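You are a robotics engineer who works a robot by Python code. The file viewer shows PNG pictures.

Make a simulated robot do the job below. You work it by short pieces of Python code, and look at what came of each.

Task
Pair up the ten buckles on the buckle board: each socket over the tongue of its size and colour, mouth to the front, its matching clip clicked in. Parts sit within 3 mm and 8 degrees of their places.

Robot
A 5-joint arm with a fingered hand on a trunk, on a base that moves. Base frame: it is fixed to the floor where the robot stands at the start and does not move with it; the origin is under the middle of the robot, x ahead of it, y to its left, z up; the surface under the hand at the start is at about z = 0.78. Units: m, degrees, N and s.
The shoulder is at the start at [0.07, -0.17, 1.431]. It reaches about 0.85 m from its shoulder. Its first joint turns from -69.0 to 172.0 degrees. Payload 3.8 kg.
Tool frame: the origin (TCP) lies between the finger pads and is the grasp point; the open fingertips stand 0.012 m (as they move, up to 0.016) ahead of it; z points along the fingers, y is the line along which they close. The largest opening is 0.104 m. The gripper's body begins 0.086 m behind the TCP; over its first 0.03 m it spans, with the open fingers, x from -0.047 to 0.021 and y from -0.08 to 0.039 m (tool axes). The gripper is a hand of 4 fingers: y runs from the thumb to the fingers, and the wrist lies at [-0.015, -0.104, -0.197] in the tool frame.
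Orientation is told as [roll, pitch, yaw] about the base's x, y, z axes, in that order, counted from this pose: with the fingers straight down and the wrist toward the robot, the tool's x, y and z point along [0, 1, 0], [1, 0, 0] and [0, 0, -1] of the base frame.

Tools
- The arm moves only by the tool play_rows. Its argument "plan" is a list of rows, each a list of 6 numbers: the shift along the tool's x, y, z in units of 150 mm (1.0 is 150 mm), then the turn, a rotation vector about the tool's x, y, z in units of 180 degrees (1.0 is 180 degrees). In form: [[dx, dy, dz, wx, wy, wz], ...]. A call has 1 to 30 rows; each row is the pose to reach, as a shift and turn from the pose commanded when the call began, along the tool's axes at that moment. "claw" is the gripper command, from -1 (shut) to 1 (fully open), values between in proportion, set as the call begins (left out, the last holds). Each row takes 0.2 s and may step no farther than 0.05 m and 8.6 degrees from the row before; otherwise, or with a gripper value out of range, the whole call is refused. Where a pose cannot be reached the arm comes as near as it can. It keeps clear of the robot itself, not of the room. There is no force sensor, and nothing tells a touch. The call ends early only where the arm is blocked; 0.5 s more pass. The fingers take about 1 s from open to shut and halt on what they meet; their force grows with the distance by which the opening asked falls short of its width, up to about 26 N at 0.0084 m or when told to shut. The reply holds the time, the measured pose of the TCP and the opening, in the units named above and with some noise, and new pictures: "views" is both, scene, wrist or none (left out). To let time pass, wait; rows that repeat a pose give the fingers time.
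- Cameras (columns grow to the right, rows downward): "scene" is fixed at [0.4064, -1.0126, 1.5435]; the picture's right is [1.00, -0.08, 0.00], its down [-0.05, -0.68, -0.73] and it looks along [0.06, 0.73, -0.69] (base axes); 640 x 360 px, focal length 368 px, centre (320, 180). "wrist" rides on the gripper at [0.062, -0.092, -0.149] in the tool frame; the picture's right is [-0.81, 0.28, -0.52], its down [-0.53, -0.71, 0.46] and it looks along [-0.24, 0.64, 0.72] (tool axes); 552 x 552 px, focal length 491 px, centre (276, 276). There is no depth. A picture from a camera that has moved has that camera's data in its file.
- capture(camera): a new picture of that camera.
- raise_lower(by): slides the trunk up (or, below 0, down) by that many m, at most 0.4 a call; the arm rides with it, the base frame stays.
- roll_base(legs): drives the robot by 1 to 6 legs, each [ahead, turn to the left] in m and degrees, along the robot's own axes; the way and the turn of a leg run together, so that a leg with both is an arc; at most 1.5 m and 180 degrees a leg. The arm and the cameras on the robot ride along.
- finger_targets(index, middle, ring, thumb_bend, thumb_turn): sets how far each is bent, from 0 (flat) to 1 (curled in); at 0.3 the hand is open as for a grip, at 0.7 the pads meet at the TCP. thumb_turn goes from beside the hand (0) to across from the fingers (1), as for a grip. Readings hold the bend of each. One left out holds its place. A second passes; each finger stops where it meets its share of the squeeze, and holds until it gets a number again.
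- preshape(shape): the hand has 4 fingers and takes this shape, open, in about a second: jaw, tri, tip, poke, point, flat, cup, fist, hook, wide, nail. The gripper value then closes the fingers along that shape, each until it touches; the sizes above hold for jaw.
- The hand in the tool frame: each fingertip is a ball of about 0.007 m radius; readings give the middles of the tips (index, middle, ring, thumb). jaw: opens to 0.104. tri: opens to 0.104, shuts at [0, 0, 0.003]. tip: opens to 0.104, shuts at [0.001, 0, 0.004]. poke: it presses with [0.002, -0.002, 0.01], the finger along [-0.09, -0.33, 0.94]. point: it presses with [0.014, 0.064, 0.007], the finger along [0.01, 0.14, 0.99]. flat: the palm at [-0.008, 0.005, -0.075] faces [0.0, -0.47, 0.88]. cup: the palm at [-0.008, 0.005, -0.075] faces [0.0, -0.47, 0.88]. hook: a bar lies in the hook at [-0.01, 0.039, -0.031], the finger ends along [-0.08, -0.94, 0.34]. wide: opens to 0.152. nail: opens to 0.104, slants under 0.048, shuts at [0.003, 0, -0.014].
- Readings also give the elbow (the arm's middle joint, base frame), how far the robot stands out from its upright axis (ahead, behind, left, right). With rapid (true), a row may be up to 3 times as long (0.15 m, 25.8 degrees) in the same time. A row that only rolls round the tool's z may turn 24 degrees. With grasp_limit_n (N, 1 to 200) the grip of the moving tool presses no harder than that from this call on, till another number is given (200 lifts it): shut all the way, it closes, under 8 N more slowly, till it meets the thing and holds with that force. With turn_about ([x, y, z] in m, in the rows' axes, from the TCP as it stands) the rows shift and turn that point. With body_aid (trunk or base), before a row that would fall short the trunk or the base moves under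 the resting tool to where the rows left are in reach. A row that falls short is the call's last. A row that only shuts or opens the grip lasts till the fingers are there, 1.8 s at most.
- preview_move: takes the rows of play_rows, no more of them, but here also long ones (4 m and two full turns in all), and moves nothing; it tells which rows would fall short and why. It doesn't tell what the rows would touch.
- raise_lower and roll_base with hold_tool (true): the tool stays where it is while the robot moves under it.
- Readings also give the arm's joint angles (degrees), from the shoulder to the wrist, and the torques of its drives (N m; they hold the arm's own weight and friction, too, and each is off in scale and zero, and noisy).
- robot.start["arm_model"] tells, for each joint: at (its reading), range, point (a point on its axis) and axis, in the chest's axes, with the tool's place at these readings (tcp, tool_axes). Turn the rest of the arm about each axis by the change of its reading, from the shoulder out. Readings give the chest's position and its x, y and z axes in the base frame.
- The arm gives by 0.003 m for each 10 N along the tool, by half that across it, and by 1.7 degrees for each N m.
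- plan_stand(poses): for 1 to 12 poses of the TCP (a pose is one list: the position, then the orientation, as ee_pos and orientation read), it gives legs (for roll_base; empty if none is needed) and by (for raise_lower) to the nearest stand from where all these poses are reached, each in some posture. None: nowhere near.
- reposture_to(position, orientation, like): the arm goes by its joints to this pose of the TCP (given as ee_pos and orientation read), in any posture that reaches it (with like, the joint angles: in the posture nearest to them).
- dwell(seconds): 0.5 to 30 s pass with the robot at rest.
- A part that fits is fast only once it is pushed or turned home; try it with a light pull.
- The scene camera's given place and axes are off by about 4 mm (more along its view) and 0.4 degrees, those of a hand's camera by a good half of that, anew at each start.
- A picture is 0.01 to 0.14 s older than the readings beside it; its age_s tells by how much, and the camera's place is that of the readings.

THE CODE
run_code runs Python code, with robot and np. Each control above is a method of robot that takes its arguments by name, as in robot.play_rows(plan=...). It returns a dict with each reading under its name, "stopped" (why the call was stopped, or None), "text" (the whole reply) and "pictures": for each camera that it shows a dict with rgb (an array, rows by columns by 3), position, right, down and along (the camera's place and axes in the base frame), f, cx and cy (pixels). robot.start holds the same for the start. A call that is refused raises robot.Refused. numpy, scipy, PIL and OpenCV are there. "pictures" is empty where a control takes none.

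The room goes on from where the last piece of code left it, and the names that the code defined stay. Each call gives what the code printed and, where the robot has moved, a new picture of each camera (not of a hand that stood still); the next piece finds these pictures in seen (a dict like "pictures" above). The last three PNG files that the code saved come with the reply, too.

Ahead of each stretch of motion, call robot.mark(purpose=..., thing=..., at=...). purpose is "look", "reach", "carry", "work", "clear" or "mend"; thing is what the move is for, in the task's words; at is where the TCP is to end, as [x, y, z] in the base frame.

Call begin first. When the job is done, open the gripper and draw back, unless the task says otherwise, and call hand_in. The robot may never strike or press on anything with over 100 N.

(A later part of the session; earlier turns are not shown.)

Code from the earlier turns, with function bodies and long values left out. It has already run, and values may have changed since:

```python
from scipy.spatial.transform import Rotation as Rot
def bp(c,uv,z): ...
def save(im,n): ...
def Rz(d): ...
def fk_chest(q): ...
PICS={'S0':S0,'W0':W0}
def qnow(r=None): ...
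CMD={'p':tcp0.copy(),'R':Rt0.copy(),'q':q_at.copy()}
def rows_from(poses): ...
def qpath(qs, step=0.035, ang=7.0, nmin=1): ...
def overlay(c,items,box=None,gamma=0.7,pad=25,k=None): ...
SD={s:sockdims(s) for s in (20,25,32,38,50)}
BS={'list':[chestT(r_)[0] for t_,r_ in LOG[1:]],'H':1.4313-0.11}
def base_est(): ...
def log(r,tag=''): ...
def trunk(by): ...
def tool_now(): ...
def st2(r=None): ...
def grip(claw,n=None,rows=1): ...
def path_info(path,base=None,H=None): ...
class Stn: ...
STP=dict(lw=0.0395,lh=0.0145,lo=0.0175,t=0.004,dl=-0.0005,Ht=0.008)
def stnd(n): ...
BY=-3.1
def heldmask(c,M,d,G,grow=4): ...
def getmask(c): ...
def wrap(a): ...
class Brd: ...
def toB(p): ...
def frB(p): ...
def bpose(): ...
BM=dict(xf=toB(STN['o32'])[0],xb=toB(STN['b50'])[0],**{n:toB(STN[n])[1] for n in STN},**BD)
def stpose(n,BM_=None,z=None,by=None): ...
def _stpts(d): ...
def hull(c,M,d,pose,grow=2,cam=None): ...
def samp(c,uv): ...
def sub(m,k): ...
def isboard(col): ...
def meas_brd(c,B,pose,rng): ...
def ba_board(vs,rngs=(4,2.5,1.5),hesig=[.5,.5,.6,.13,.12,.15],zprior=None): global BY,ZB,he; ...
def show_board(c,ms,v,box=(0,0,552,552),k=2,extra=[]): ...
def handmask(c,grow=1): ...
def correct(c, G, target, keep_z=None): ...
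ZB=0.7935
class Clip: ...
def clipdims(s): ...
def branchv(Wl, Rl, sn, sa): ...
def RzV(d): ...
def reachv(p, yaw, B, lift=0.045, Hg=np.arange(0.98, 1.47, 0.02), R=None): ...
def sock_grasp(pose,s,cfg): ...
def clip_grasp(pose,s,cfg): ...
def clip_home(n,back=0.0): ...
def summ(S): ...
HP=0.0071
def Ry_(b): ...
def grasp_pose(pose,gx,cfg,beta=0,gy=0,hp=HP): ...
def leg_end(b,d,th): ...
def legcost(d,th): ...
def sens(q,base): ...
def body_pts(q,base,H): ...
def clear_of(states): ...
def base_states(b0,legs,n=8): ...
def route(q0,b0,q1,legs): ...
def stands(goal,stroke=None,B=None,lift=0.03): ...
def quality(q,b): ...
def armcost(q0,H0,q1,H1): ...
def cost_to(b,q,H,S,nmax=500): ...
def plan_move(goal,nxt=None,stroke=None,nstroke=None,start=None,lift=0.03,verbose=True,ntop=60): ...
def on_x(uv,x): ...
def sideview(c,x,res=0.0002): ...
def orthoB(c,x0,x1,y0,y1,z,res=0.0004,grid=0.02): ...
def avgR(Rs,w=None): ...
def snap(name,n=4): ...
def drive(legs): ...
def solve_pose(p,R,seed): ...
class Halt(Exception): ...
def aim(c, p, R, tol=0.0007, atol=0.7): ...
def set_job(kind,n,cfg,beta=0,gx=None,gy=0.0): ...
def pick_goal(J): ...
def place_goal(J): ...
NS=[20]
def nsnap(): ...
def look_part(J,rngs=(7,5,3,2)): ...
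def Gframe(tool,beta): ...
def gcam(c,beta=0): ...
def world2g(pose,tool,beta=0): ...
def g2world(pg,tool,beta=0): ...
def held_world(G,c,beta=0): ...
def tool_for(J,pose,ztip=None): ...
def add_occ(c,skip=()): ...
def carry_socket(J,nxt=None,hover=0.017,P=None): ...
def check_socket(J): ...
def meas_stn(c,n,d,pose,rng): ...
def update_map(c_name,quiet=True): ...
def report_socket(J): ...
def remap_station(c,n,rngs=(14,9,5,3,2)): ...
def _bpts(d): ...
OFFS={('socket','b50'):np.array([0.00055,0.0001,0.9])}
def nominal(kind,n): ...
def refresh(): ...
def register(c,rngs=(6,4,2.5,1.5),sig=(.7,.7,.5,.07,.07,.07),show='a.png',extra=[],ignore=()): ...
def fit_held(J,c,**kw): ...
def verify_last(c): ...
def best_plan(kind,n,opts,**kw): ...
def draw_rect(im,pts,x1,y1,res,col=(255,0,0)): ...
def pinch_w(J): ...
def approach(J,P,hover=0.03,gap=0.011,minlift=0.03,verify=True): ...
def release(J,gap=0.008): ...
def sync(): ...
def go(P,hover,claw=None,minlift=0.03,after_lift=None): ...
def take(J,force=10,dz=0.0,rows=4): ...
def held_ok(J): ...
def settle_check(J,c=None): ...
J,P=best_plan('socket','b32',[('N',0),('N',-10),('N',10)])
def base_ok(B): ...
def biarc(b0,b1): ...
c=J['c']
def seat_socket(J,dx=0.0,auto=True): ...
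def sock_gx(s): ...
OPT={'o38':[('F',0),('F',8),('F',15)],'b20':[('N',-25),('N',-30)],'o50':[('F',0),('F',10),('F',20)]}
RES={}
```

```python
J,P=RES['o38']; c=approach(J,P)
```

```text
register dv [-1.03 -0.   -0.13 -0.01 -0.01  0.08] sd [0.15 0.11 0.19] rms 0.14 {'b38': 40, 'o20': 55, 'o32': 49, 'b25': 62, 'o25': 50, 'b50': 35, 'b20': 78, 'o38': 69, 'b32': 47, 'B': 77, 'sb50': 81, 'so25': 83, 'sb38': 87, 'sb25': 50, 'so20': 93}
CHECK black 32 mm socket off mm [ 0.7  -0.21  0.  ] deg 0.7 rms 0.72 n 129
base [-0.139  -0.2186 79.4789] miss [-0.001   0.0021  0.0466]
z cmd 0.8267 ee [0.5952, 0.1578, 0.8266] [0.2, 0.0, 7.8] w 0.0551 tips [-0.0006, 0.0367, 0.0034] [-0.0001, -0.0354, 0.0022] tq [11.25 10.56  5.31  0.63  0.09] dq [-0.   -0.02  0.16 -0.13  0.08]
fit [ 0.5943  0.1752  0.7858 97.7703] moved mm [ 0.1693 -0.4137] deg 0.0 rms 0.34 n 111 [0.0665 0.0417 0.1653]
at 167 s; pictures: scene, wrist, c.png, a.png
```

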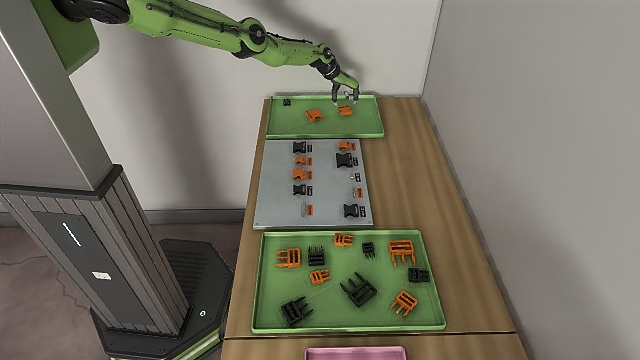

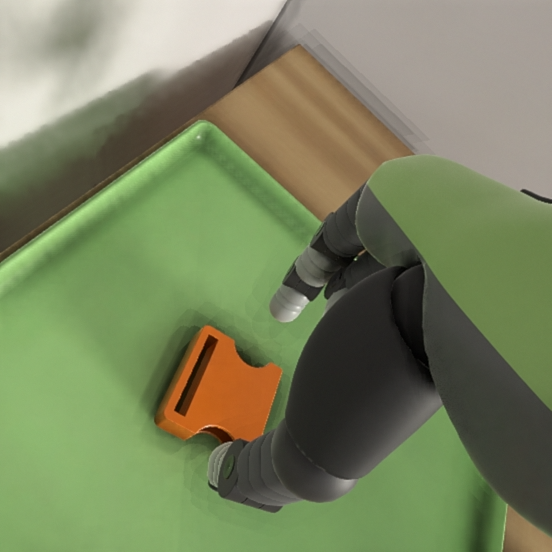

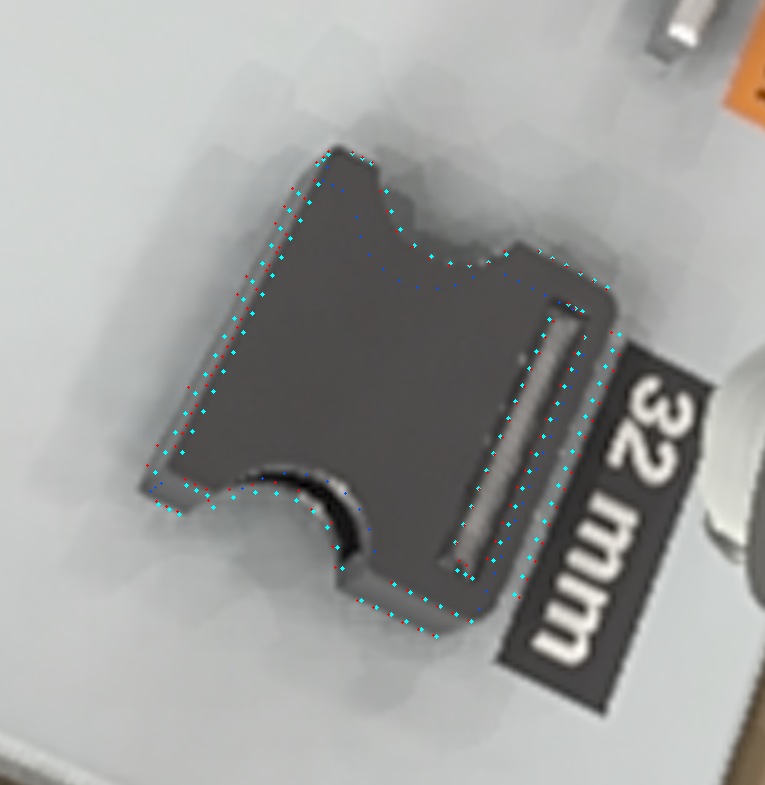

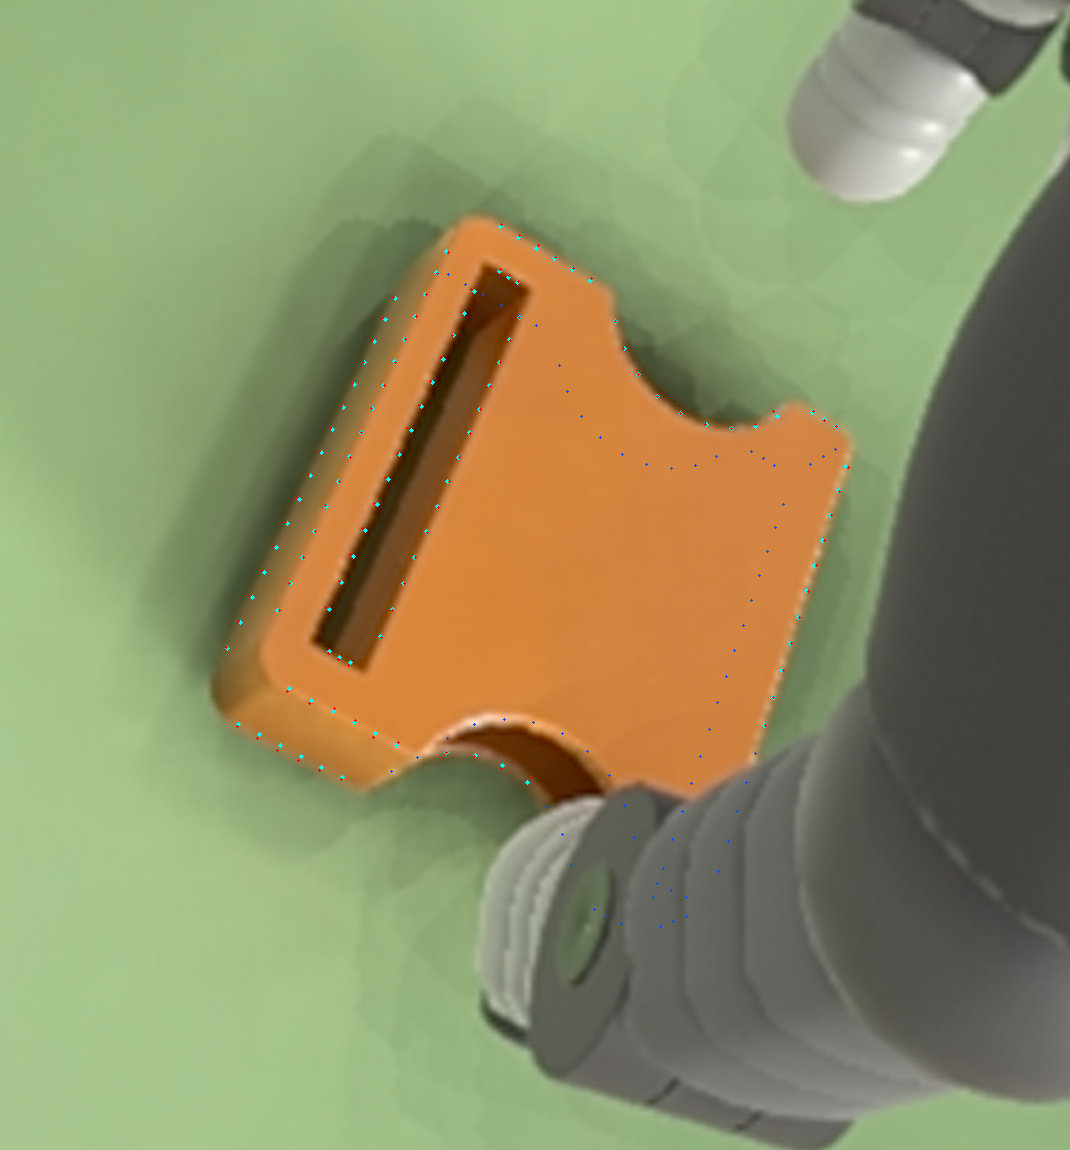

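```python
ms=update_map('V%d'%(NS[0]-1))
take(J,force=14)
JN=set_job('socket','b20','N',-25)
if held_ok(J): carry_socket(J,pick_goal(JN))
```

```text
he [-0.463  -2.3663 -6.8991 -0.1353 -0.0573 -0.2528] z 0.7939 +- 0.39 yaw -3.29 0.08 {'lw': 39.54, 'lh': 14.64, 'lo': 18.17, 't': 4.0, 'dl': -0.71, 'Ht': 8.0} rms 0.23363901567843678
V53 [-0.8515 -0.0269 -0.1252 -0.0144  0.0023  0.0674] {'b38': 40, 'o20': 54, 'o32': 49, 'b25': 62, 'o25': 49, 'b50': 34, 'b20': 78, 'o38': 68, 'b32': 47, 'B': 78}
{'xf': (434.2, 0.4), 'xb': (579.6, 0.5), 'x0': (301.4, 0.5), 'x1': (621.0, 0.5), 'y1': (14.1, 0.7), 'b38': (-35.2, 0.7), 'o20': (-102.2, 0.7), 'o32': (-166.5, 0.6), 'b25': (-233.1, 0.6), 'o50': (-308.6, 0.6), 'o25': (-28.6, 0.7), 'b50': (-104.1, 0.7), 'b20': (-177.3, 0.6), 'o38': (-244.5, 0.6), 'b32': (-317.7, 0.6)}
aim: shift mm [  0.826    1.6535 -29.5461] yaw 0.01 tilt [-0.1372  0.0019]
z cmd 0.7972 ee [0.5968, 0.1593, 0.7965] [0.0, -0.1, 7.7] w 0.0551 tips [-0.0006, 0.0367, 0.0034] [-0.0001, -0.0354, 0.0022] tq [12.16 10.2   5.18  0.64  0.02] dq [-0.18 -0.    0.24 -0.09  0.08]
z cmd 0.7972 ee [0.5971, 0.1597, 0.7968] [0.1, -0.1, 7.8] w 0.0399 tips [0.0001, 0.0275, 0.0042] [0.0001, -0.0275, 0.0026] tq [10.02  9.52  4.79  0.25  0.01] dq [-0.28 -0.    0.44 -0.09  0.18]
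expected [-15.5  -0.6 -10.8] [-180.     0.1    0.1]
held mm [-16.3  -0.2 -10.3] deg [-179.8   -0.     0.1] rms 0.30 n 87 [0.2  0.29 0.42 0.27 0.37 0.77]
cost 12.2 (4.1) legs [[-0.09, -15.0]] base [-0.1662 -0.3061 64.4873] q [ 39.8  41.3  15.3 -85.3 122.6] H 1.313 Hc 1.351 base wall 0.267 sens [array([-1.768, -0.574]), np.float64(0.003), np.float64(5.469)]
base [-0.1662 -0.3087 64.6086] miss [-0.     -0.0026  0.1212]
z cmd 0.8221 ee [0.5489, -0.2755, 0.8208] [0.2, 0.0, -93.4] w 0.0396 tips [0.0001, 0.0275, 0.0042] [0.0001, -0.0281, 0.0023] tq [ 9.64 10.78  4.11 -0.09  0.08] dq [-0.14 -0.07  0.06  0.09  0.03]
held mm [-16.1  -1.1 -10.2] deg [-180.1    1.     0.3] rms 0.42 n 87 [0.2  0.28 0.42 0.28 0.38 0.74]
register dv [ 0.9  -0.83  0.3  -0.03  0.04 -0.02] sd [0.06 0.11 0.19] rms 0.44 {'b25': 21, 'o50': 14, 'b20': 44, 'o38': 58, 'B': 33, 'sb25': 36}
slot - tongue mm [ 1.03  1.82 17.07] deg -0.21
at 177 s; pictures: scene, wrist, b.png, a.png
```

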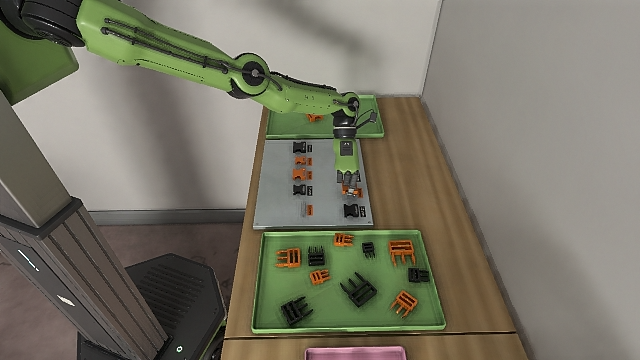

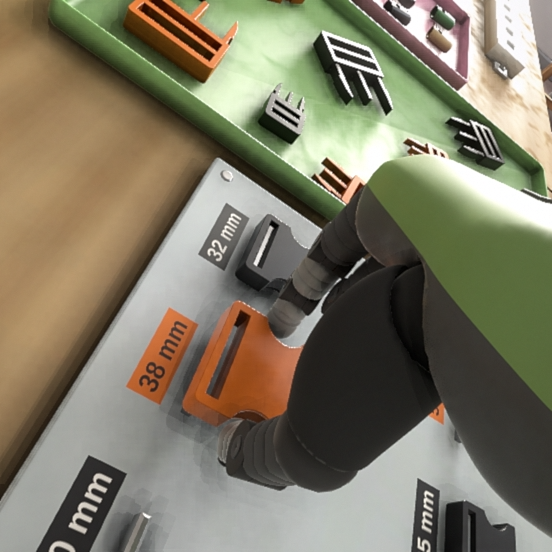

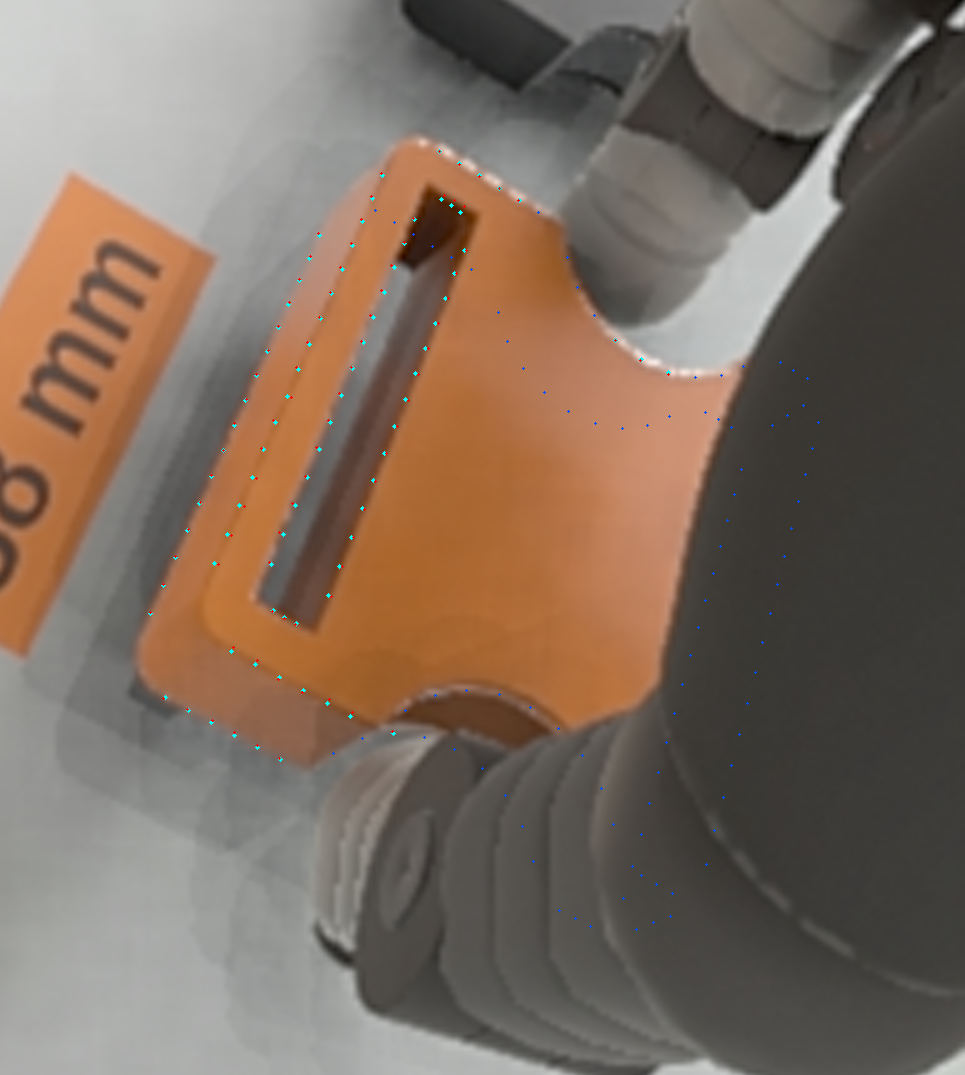

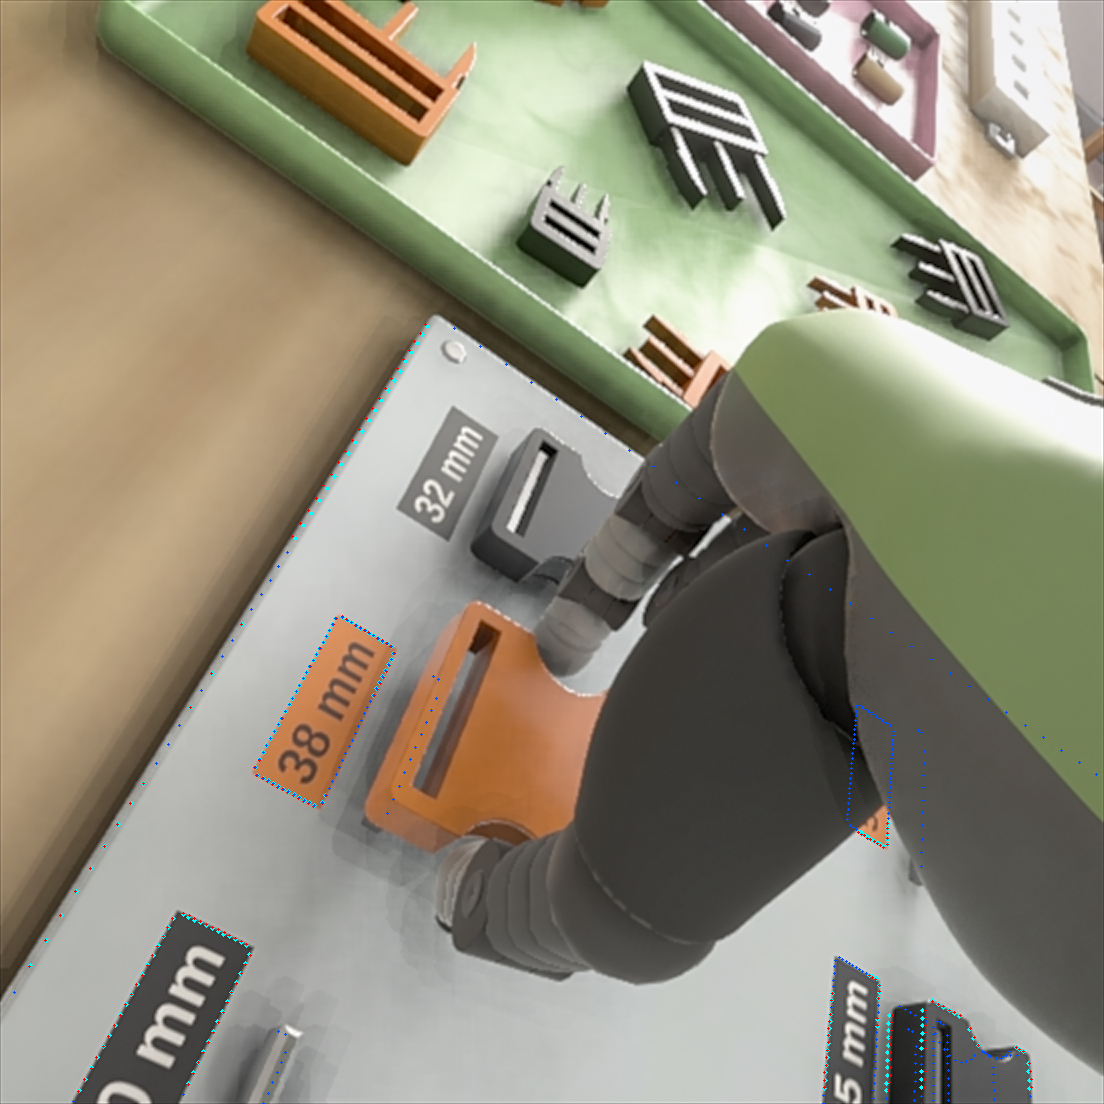

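```python
_meas_brd=meas_brd
def meas_brd(c,B,pose,rng):
    m=_meas_brd(c,B,pose,rng)
    if len(m['idx'])==0: return m
    o=Rz(-pose[3])@c['position']; i=m['idx']; keep=np.ones(len(i),bool)
    if o[0]<B['x0']+0.005: keep&=~(i<70)
    if o[0]>B['x1']-0.005: keep&=~((i>=70)&(i<160))
    if o[1]>B['y1']-0.005: keep&=~((i>=160)&(i<210))
    return sub(m,keep)
c=J['c']; ms=update_map('V%d'%NS[0]); fit_held(J,c,show=None,rngs=(2,)); register(c,show=None); report_socket(J)
seat_socket(J)
```

```text
he [-0.2724 -2.183  -6.8247 -0.1551 -0.0416 -0.2268] z 0.7938 +- 0.39 yaw -3.26 0.07 {'lw': 39.56, 'lh': 14.66, 'lo': 18.16, 't': 4.0, 'dl': -0.74, 'Ht': 8.0} rms 0.2430246915488227
V56 [ 0.4787 -0.3388  0.381  -0.007   0.0845  0.0368] {'b25': 24, 'o50': 14, 'b20': 45, 'o38': 57}
{'xf': (433.9, 0.4), 'xb': (579.2, 0.4), 'x0': (301.1, 0.4), 'x1': (620.6, 0.4), 'y1': (14.0, 0.7), 'b38': (-35.3, 0.7), 'o20': (-102.3, 0.6), 'o32': (-166.5, 0.6), 'b25': (-233.1, 0.6), 'o50': (-308.6, 0.6), 'o25': (-28.7, 0.7), 'b50': (-104.2, 0.6), 'b20': (-177.5, 0.6), 'o38': (-244.5, 0.6), 'b32': (-317.7, 0.6)}
held mm [-16.4  -1.  -10. ] deg [-180.1    1.2    0.6] rms 0.42 n 87 [0.21 0.27 0.41 0.28 0.38 0.85]
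register dv [ 0.45 -0.32  0.4  -0.01  0.03  0.03] sd [0.06 0.1  0.18] rms 0.21 {'b25': 27, 'o50': 14, 'b20': 45, 'o38': 57, 'sb25': 32}
slot - tongue mm [ 1.11  1.95 17.39] deg -0.19
aim: shift mm [ -1.2173  -1.938  -16.1671] yaw 0.19 tilt [ 0. -0.]
z cmd 0.8059 ee [0.5482, -0.276, 0.8039] [0.1, 0.0, -93.4] w 0.0396 tips [0.0001, 0.0275, 0.0042] [0.0001, -0.0281, 0.0023] tq [ 9.39 11.88  4.47 -0.15  0.05] dq [-0.08 -0.06  0.07 -0.04  0.15]
held mm [-16.4  -0.8  -9.6] deg [-179.9    0.1    1.1] rms 0.37 n 87 [0.24 0.41 0.6  0.28 0.47 0.87]
register dv [ 0.35 -0.07 -0.19  0.    0.   -0.  ] sd [0.07 0.1  0.18] rms 0.22 {'b25': 17, 'b20': 45, 'o38': 45, 'sb25': 15}
change in hand [-0.   0.2  0.4  0.2 -1.1  0.6] slot - tongue mm [0.19 0.41 0.69] deg -0.06
z cmd 0.8059 ee [0.5476, -0.2778, 0.8042] [0.2, 0.0, -93.4] w 0.0535 tips [-0.0013, 0.0346, 0.0039] [0.0007, -0.0351, 0.0032] tq [ 9.62 11.24  4.36 -0.14  0.03] dq [-0.08 -0.06 -0.03  0.06  0.25]
register dv [-0.23 -0.34 -0.28  0.   -0.01  0.02] sd [0.06 0.1  0.17] rms 0.24 {'b25': 19, 'b20': 44, 'o38': 48, 'sb25': 16}
flat fit off [-0.59 -0.22  0.  ] deg -0.0 rms 0.41 n 96
free fit off [-0.27  0.16  0.74] [-0.  -0.1 -0.6] rms 0.38
at 180 s; pictures: scene, wrist, b.png
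```

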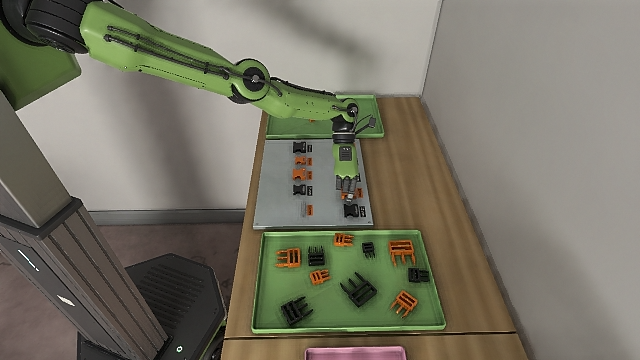

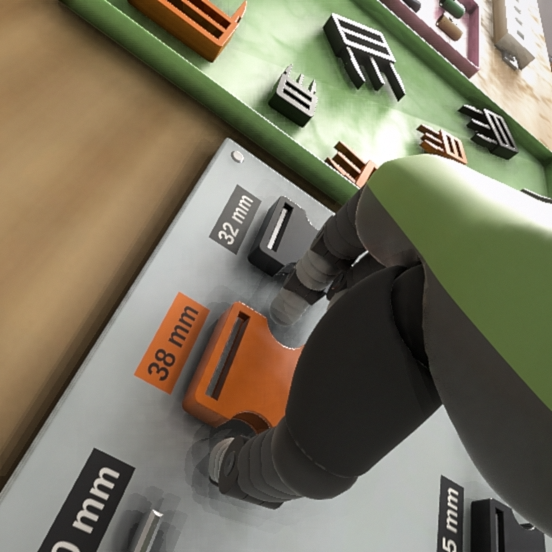

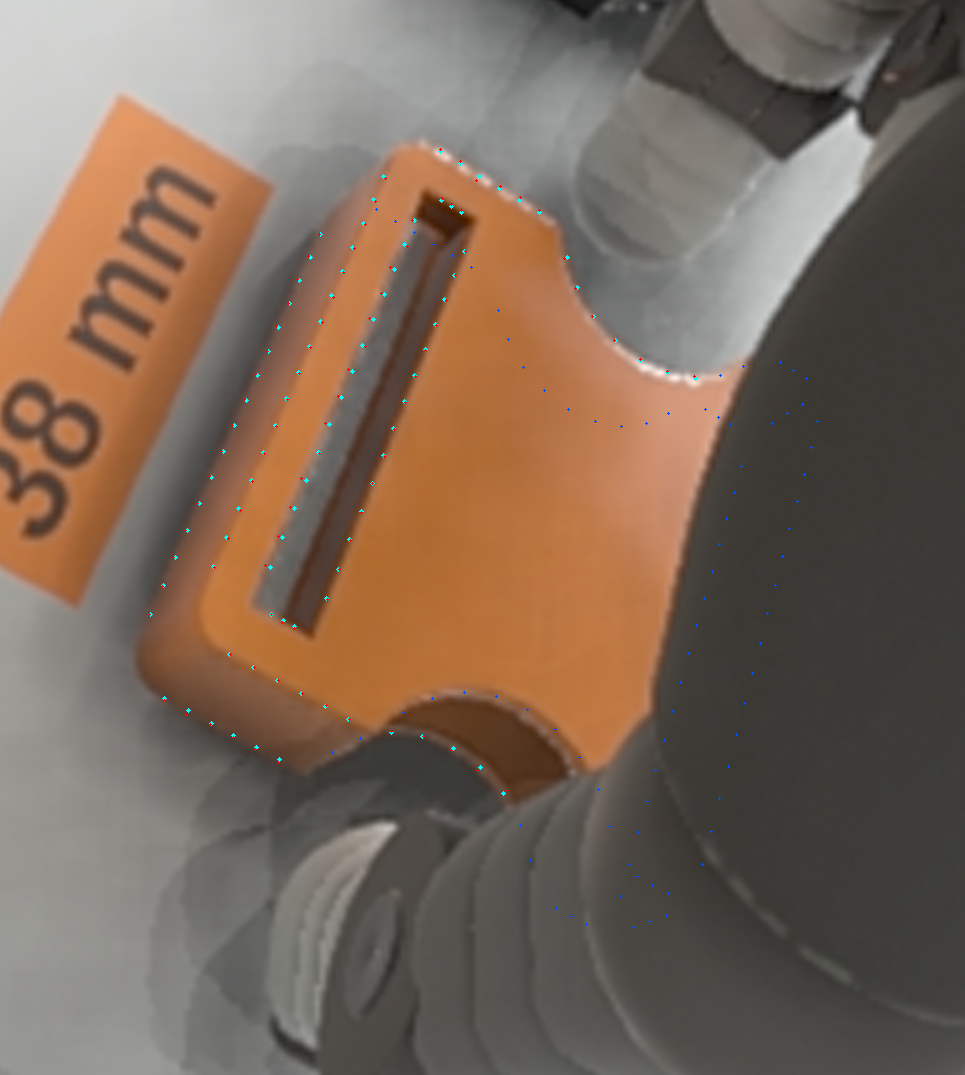

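```python
J,P=best_plan('socket','b20',[('N',-25),('N',-30)])
c=approach(J,P,gap=0.010)
```

```text
N -25 total 12.6 | legs [[0.27, 12.5]] base [-0.08 -0.05 77.12] q [-57. 109.  94.  40.  10.] H 1.18/1.34 wall 0.299 arm | legs [[0.0, -42.5]] q [-47.  96.  92.  14.  42.] H 1.19/1.24
N -30 total 12.7 | legs [[0.27, 12.5]] base [-0.08 -0.05 77.12] q [-56. 105.  95.  39.   5.] H 1.19/1.34 wall 0.297 arm | legs [[0.0, -42.5]] q [-45.  91.  94.   9.  35.] H 1.20/1.24
register dv [ 0.76 -0.4  -0.69 -0.   -0.01  0.02] sd [0.06 0.1  0.19] rms 0.20 {'b25': 33, 'o50': 5, 'b20': 42, 'o38': 48, 'b32': 5, 'sb25': 33}
CHECK orange 38 mm socket off mm [-0.34 -0.25  0.  ] deg 0.0 rms 0.42 n 108
would fall short: row 28, 29, 30 (row 28: the arm can't take that pose from this posture; short by 0.023 m and 334.0 degrees; another posture of the arm reaches the last pose; with body_aid the robot looks for a place from which the rows are in reach)
fingertips at the last pose, as now bent (base frame): [[0.612, -0.101, 1.043], [0.592, -0.146, 1.084], [0.599, -0.147, 1.102], [0.629, -0.168, 1.043]]
Traceback (most recent call last):
  File "code72", line 3, in <module>
    c=approach(J,P,gap=0.010)
  File "code48", line 10, in approach
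    go(P,hover,claw=claw_for(J['open']),minlift=minlift,after_lift=al)
    ~~^^^^^^^^^^^^^^^^^^^^^^^^^^^^^^^^^^^^^^^^^^^^^^^^^^^^^^^^^^^^^^^^
  File "code51", line 21, in go
    if P['order']=='arm': arm(P['q'])
                          ~~~^^^^^^^^
  File "code51", line 18, in arm
    if 'would fall short' in pv: print(pv['text']); raise Halt
                                                    ^^^^^^^^^^
Halt
at 181 s; pictures: scene, wrist, c.png
```

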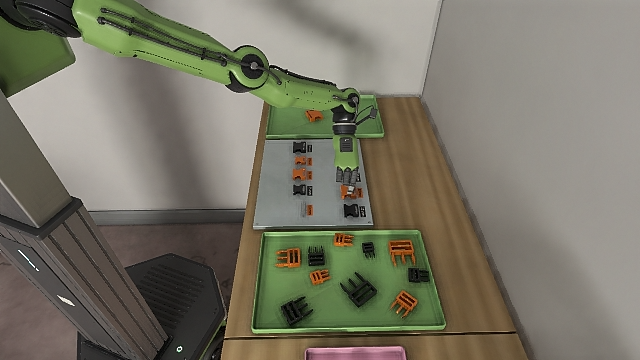

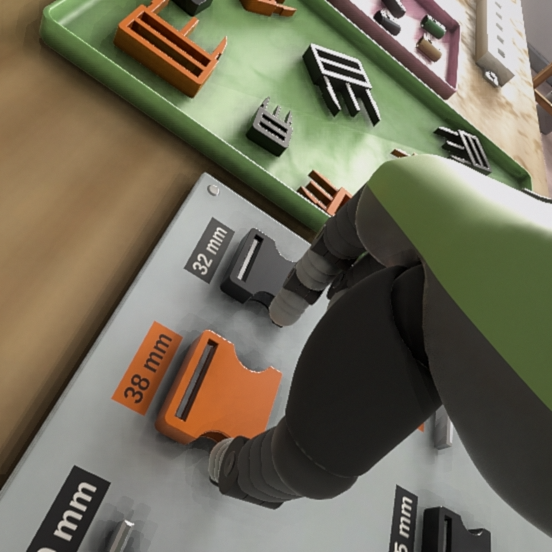

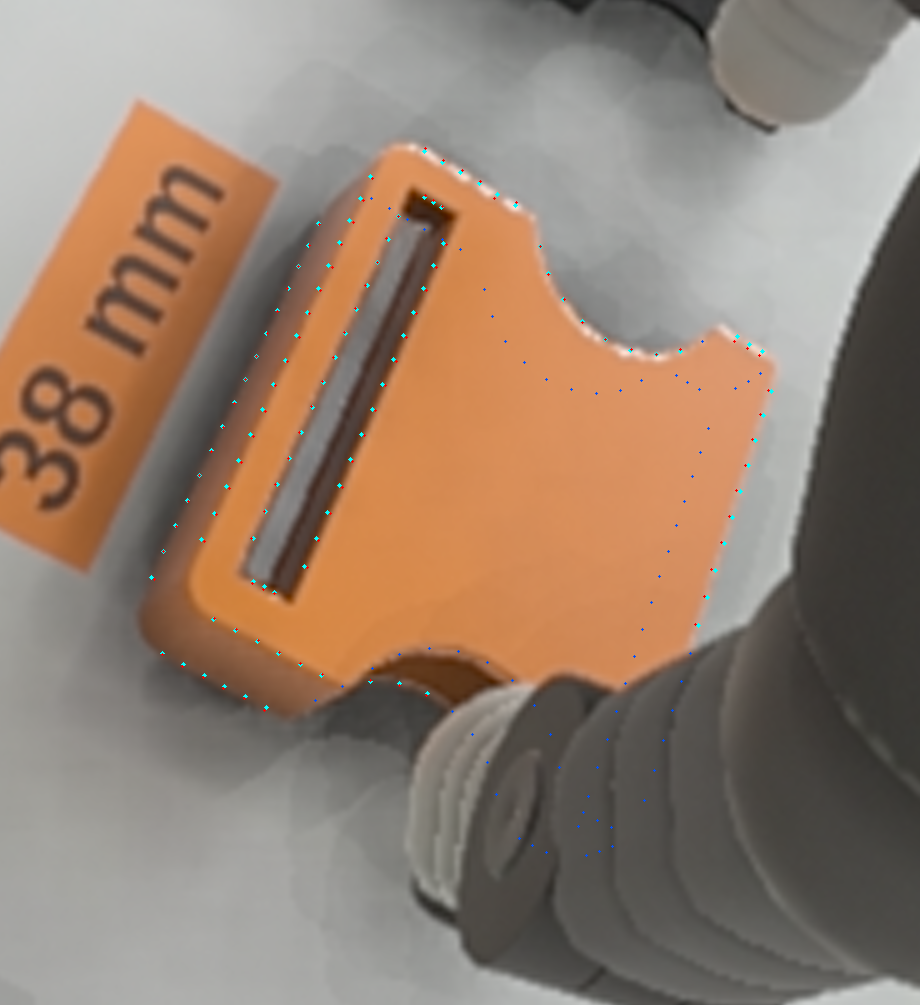

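```python
def chunks(path):
    out=[]; cur=[]; Rs=CMD['R']
    n=int(np.ceil(len(path)/30)); lim=int(np.ceil(len(path)/n))
    for q in path:
        R=fk_chest(q)[1]
        if cur and (len(cur)>=lim or np.degrees(Rot.from_matrix(Rs.T@R).magnitude())>165):
            out.append(cur); Rs=fk_chest(cur[-1])[1]; cur=[]
        cur.append(q)
    return out+[cur]
def play_q(path,claw=None,preview=False,**kw):
    r=None
    for chunk in chunks(path):
        poses=[fk_chest(q)[:2] for q in chunk]; rows=rows_from(poses)
        if preview: return robot.preview_move(plan=rows)
        if claw is not None: kw['claw']=float(claw)
        r=robot.play_rows(plan=rows,**kw)
        CMD.update(p=poses[-1][0],R=poses[-1][1],q=np.array(chunk[-1])); log(r,'rows')
        extra=[k for k in r if k not in robot.start and k!='pictures' and 'joints allow' not in k]
        if r['stopped'] or extra: print('!!',r['stopped'],{k:r[k] for k in extra})
        if np.abs(qnow()-CMD['q']).max()>1.0: print('!! joints off',qnow()-CMD['q'])
        if r['stopped'] or np.abs(qnow()-CMD['q']).max()>4: break
    return r
def go(P,hover,claw=None,minlift=0.03,after_lift=None):
    Hl=min(1.487,max(P['Hc'],BS['H']+minlift,P['H']+hover)); by=Hl-BS['H']
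    while by>2e-3:
        s_=min(by,0.4); r=trunk(s_); by-=s_
        if r['stopped']: raise Halt
    if after_lift: after_lift()
    def arm(q):
        sync(); path=qpath([q],ang=7.8); pv=play_q(path,preview=True)
        if 'would fall short' in pv: print(pv['text']); raise Halt
        r=play_q(path,claw=claw)
        if r['stopped'] or np.abs(qnow()-CMD['q']).max()>2: raise Halt
    if P['order']=='arm': arm(P['q'])
    if P['legs']:
        r=drive(P['legs']); print('base',base_est(),'miss',base_est()-P['base'])
        if r['stopped']: raise Halt
    q,H=solve_pose(*P['goal'],np.r_[P['q'],P['H']])
    if P['order']=='base': arm(q)
    elif np.abs(q-CMD['q']).max()>1.0: play_q(qpath([q]))
    z=tool_now()[0][2]; by=P['goal'][0][2]+hover-z
    if by<0 or z<P['goal'][0][2]+hover-0.012:
        by=min(by,1.487-BS['H'])
        while abs(by)>1e-4:
            s_=np.clip(by,-0.4,0.4); r=trunk(s_); by-=s_
    st2()
c=approach(J,P,gap=0.010,minlift=0,verify=False)
```

```text
base [-0.0771 -0.0531 77.2437] miss [-0.     -0.0001  0.1202]
z cmd 0.8263 ee [0.3762, 0.2342, 0.8261] [-25.0, -0.2, -180.0] w 0.0368 tips [-0.0008, 0.0253, 0.0035] [-0.0002, -0.0258, 0.0036] tq [6.33 7.67 0.85 0.49 0.  ] dq [-0.05  0.05 -0.19  0.29  0.01]
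fit [ 0.3788  0.246   0.7858 90.2045] moved mm [ 1.3681 -0.9204] deg 0.4 rms 0.44 n 119 [0.0637 0.0418 0.2267]
at 193 s; pictures: scene, wrist, a.png
```

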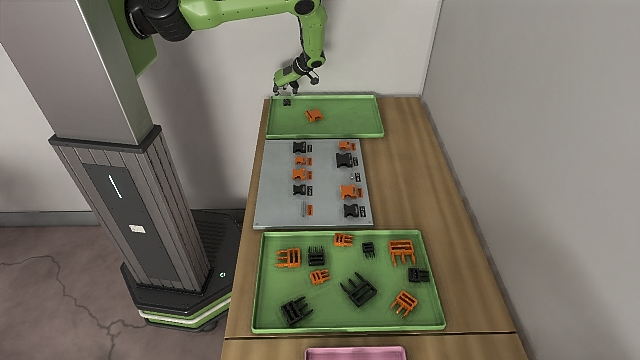

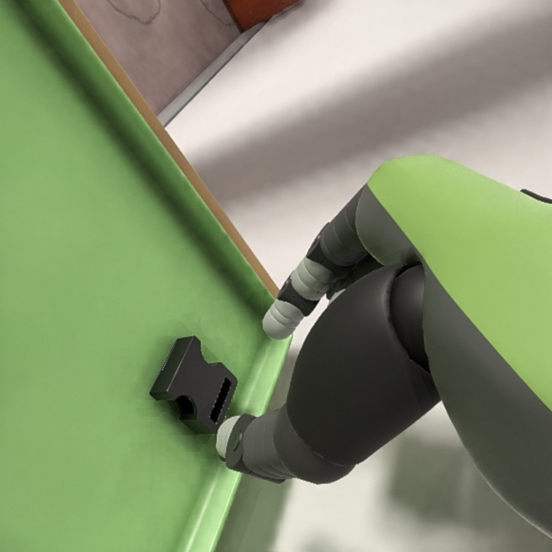

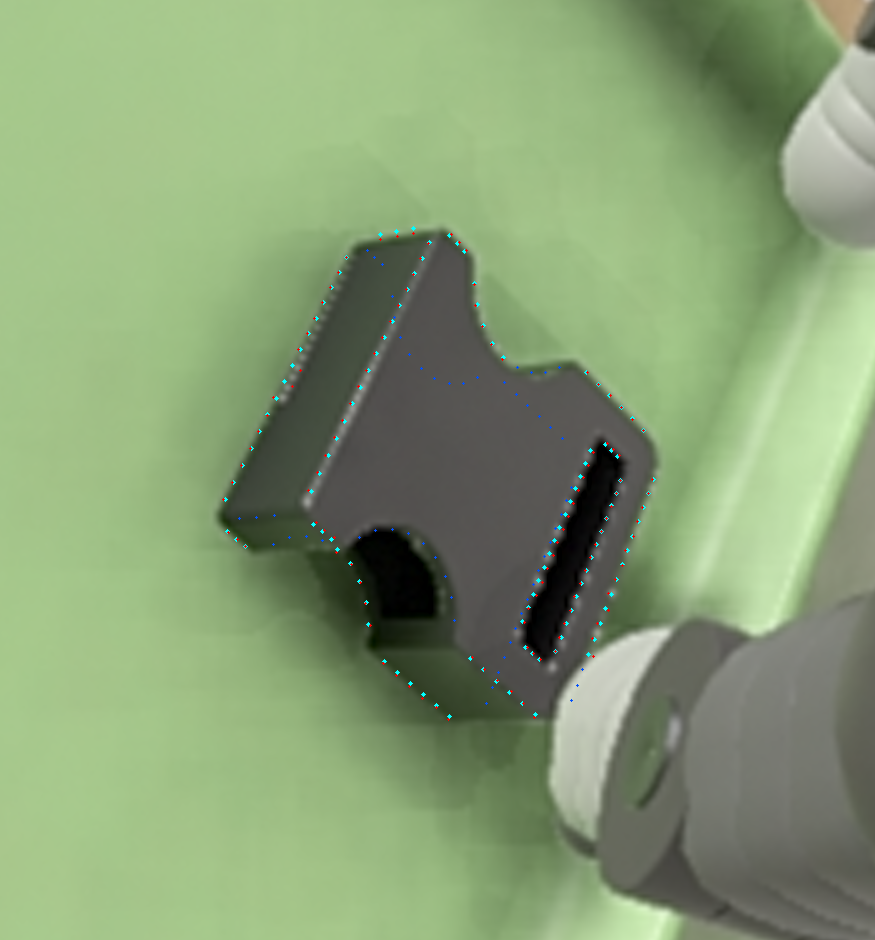

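```python
take(J,force=12)
JN=set_job('socket','o50','F',0)
if held_ok(J): carry_socket(J,pick_goal(JN))
```

```text
aim: shift mm [  2.427   -0.6418 -29.663 ] yaw 0.21 tilt [ 0.0525 -0.1067]
z cmd 0.7967 ee [0.3794, 0.2346, 0.7951] [-24.9, 0.0, -180.1] w 0.0374 tips [-0.0008, 0.0253, 0.0035] [-0.0009, -0.026, 0.0036] tq [4.98 7.07 0.58 0.09 0.01] dq [-0.02  0.04 -0.11 -0.05  0.13]
z cmd 0.7967 ee [0.3794, 0.233, 0.7964] [-25.0, -0.3, -179.9] w 0.0243 tips [0.0004, 0.02, 0.0039] [0.0005, -0.0182, 0.003] tq [5.7  7.14 0.07 0.15 0.09] dq [-0.02 -0.16 -0.11  0.25  0.03]
expected [ 12.5  -0.4 -10.6] [ 0.2 -0.2 -0. ]
held mm [ 13.6   0.6 -10.6] deg [-2.1  0.9 -0.7] rms 0.46 n 58 [0.41 0.37 0.35 0.44 0.52 0.47]
cost 7.1 (3.3) legs [[0.0, -42.5]] base [-0.0794 -0.0539 34.7485] q [-47.2  96.4  90.4  16.6  40.4] H 1.193 Hc 1.237 base wall 0.298 sens [array([-0.893, -0.457]), np.float64(-0.001), np.float64(3.541)]
base [-0.0792 -0.0541 34.4846] miss [ 0.0002 -0.0002 -0.2638]
z cmd 0.8217 ee [0.5545, -0.2107, 0.8214] [-25.4, -0.1, 89.0] w 0.024 tips [0.0001, 0.019, 0.0043] [0.0002, -0.0193, 0.0037] tq [ 5.34 10.93  0.58  0.25  0.  ] dq [ 0.19 -0.23  0.13 -0.17 -0.37]
held mm [ 13.1   0.  -10.2] deg [-1.   0.6 -0.6] rms 0.28 n 55 [0.44 0.36 0.34 0.43 0.52 0.53]
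register dv [ 0.38  0.46  0.27 -0.02 -0.03  0.01] sd [0.06 0.1  0.11] rms 0.16 {'b38': 32, 'o20': 57, 'o32': 38, 'o25': 13, 'b20': 24, 'o38': 5, 'B': 23, 'sb50': 58, 'so25': 95, 'so20': 33, 'so38': 43}
slot - tongue mm [ 0.2   0.01 18.23] deg 1.22
at 203 s; pictures: scene, wrist, b.png, a.png
```

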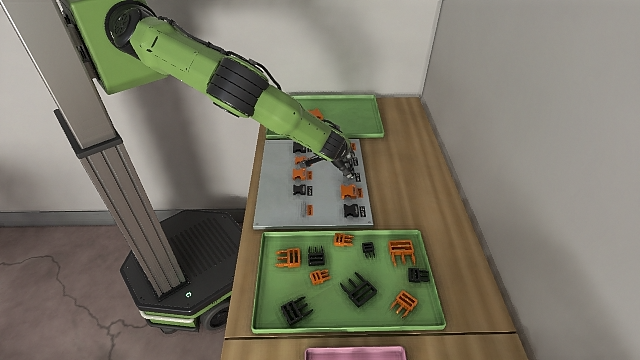

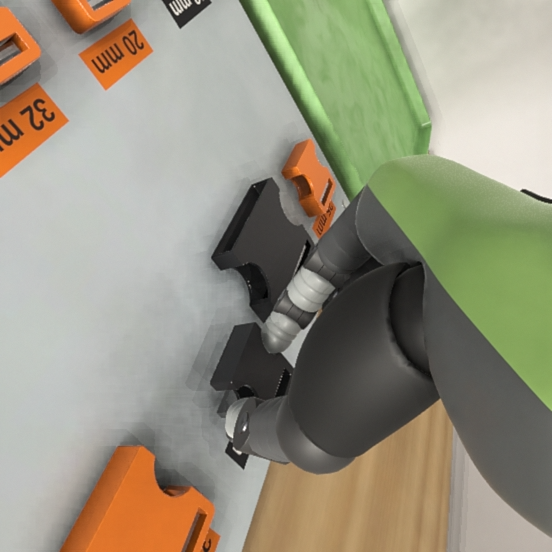

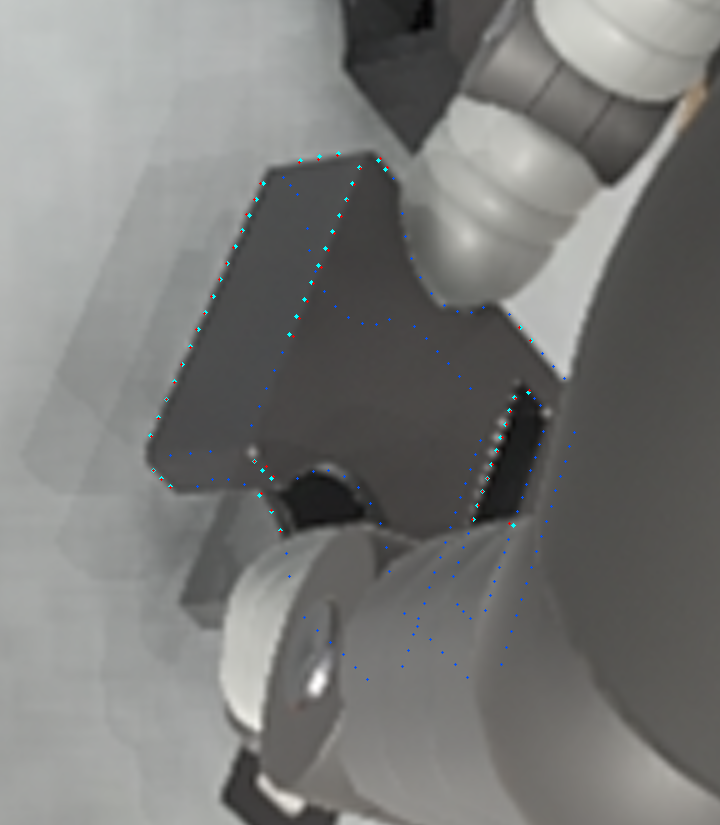

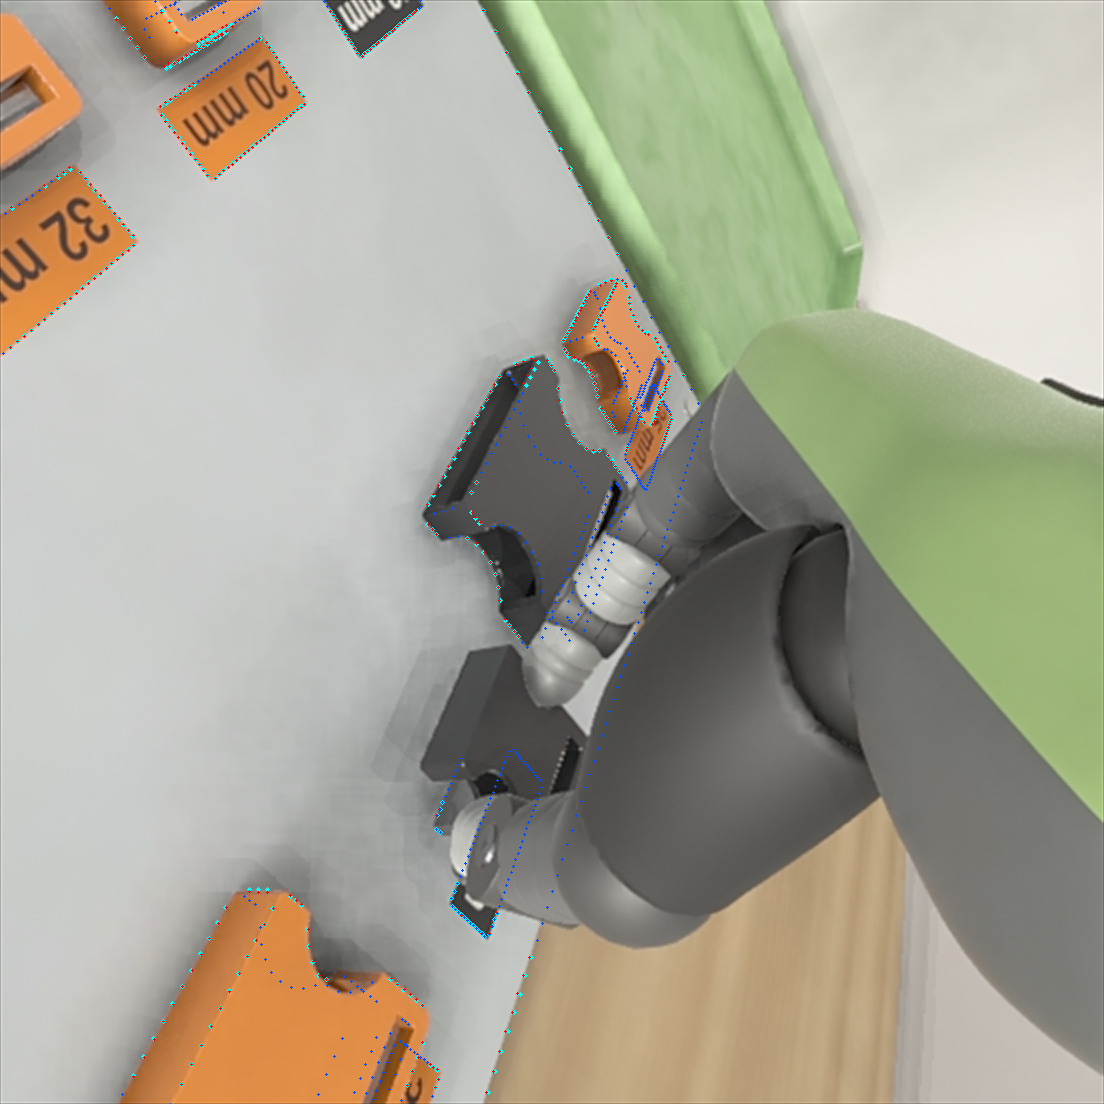

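```python
seat_socket(J)
print(OFFS)
```

```text
aim: shift mm [ -0.1981   0.2775 -17.4986] yaw -1.22 tilt [0. 0.]
z cmd 0.8042 ee [0.5534, -0.2095, 0.8055] [-25.1, -0.2, 87.8] w 0.0239 tips [0.0001, 0.019, 0.0043] [0.0002, -0.0193, 0.0037] tq [ 3.89 10.02  0.74  0.04  0.03] dq [ 0.1  -0.07  0.01  0.07 -0.04]
held mm [ 17.8   3.9 -10.2] deg [  1.2   2.2 -10.2] rms 0.58 n 32 [0.64 0.67 0.67 0.78 0.95 1.53]
register dv [ 0.36 -0.11  0.07 -0.01 -0.04 -0.02] sd [0.05 0.15 0.15] rms 0.17 {'b38': 4, 'o20': 63, 'o32': 41, 'b20': 4, 'B': 18, 'sb50': 54, 'so25': 81, 'so20': 8, 'so38': 38}
change in hand [ 4.7  3.9 -0.1  2.2  1.6 -9.6] slot - tongue mm [4.27 3.96 1.22] deg 1.95
{('socket', 'b50'): array([0.0006, 0.0001, 0.9   ]), ('socket', 'o25'): array([ 0.0004, -0.0003,  0.1444]), ('socket', 'b38'): array([-0.    ,  0.0002, -0.0878]), ('socket', 'b25'): array([ 0.0009, -0.0001,  0.8698]), ('socket', 'o20'): array([ 0.0004, -0.0003, -1.1041]), ('socket', 'o38'): array([-0.0003, -0.0002,  0.0416])}
at 205 s; pictures: scene, wrist, b.png
```

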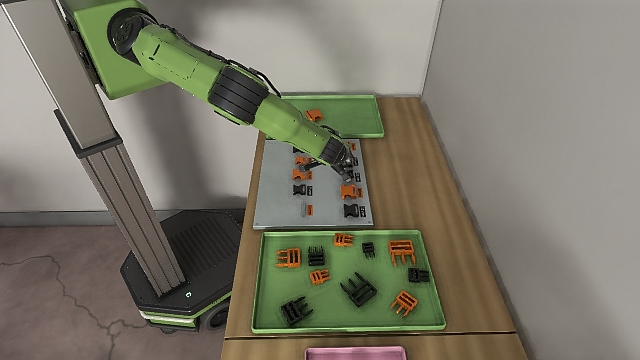

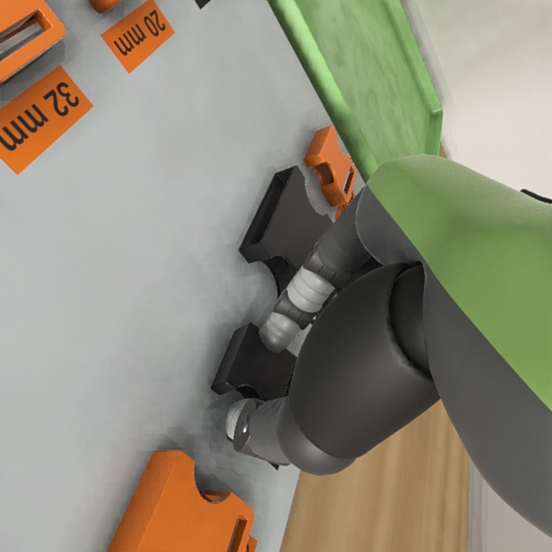

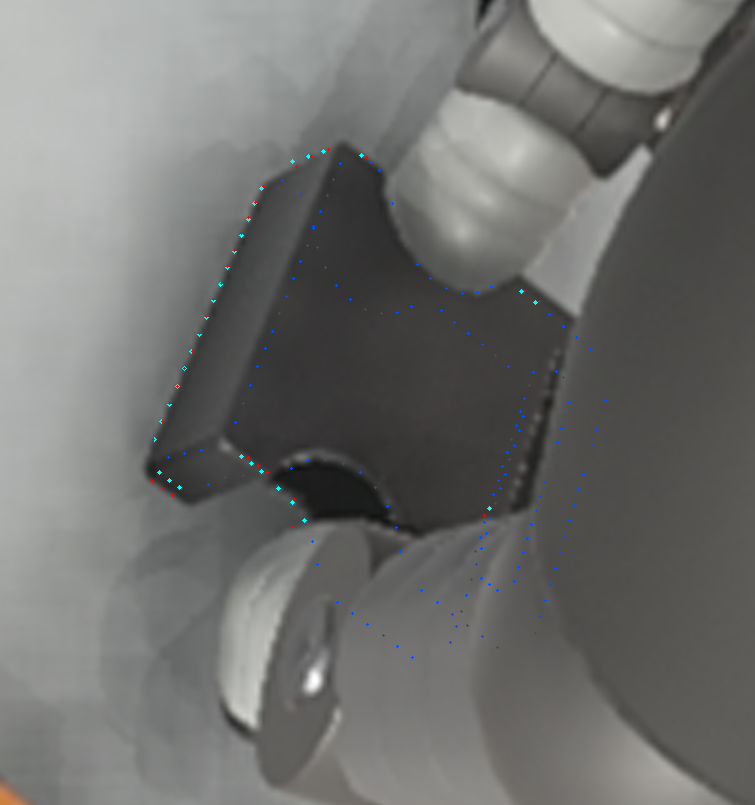

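```python
import inspect
from PIL import Image
ims=[]
for k in ['V62','V63']:
    im=np.clip(PICS[k]['rgb'],0,255)/255.
    im=(im[280:480,170:370]**0.55*255).astype(np.uint8)
    ims.append(np.array(Image.fromarray(im).resize((800,800),Image.BICUBIC)))
Image.fromarray(np.hstack(ims)).save('a.png')
```

```text
at 205 s; pictures: a.png
```

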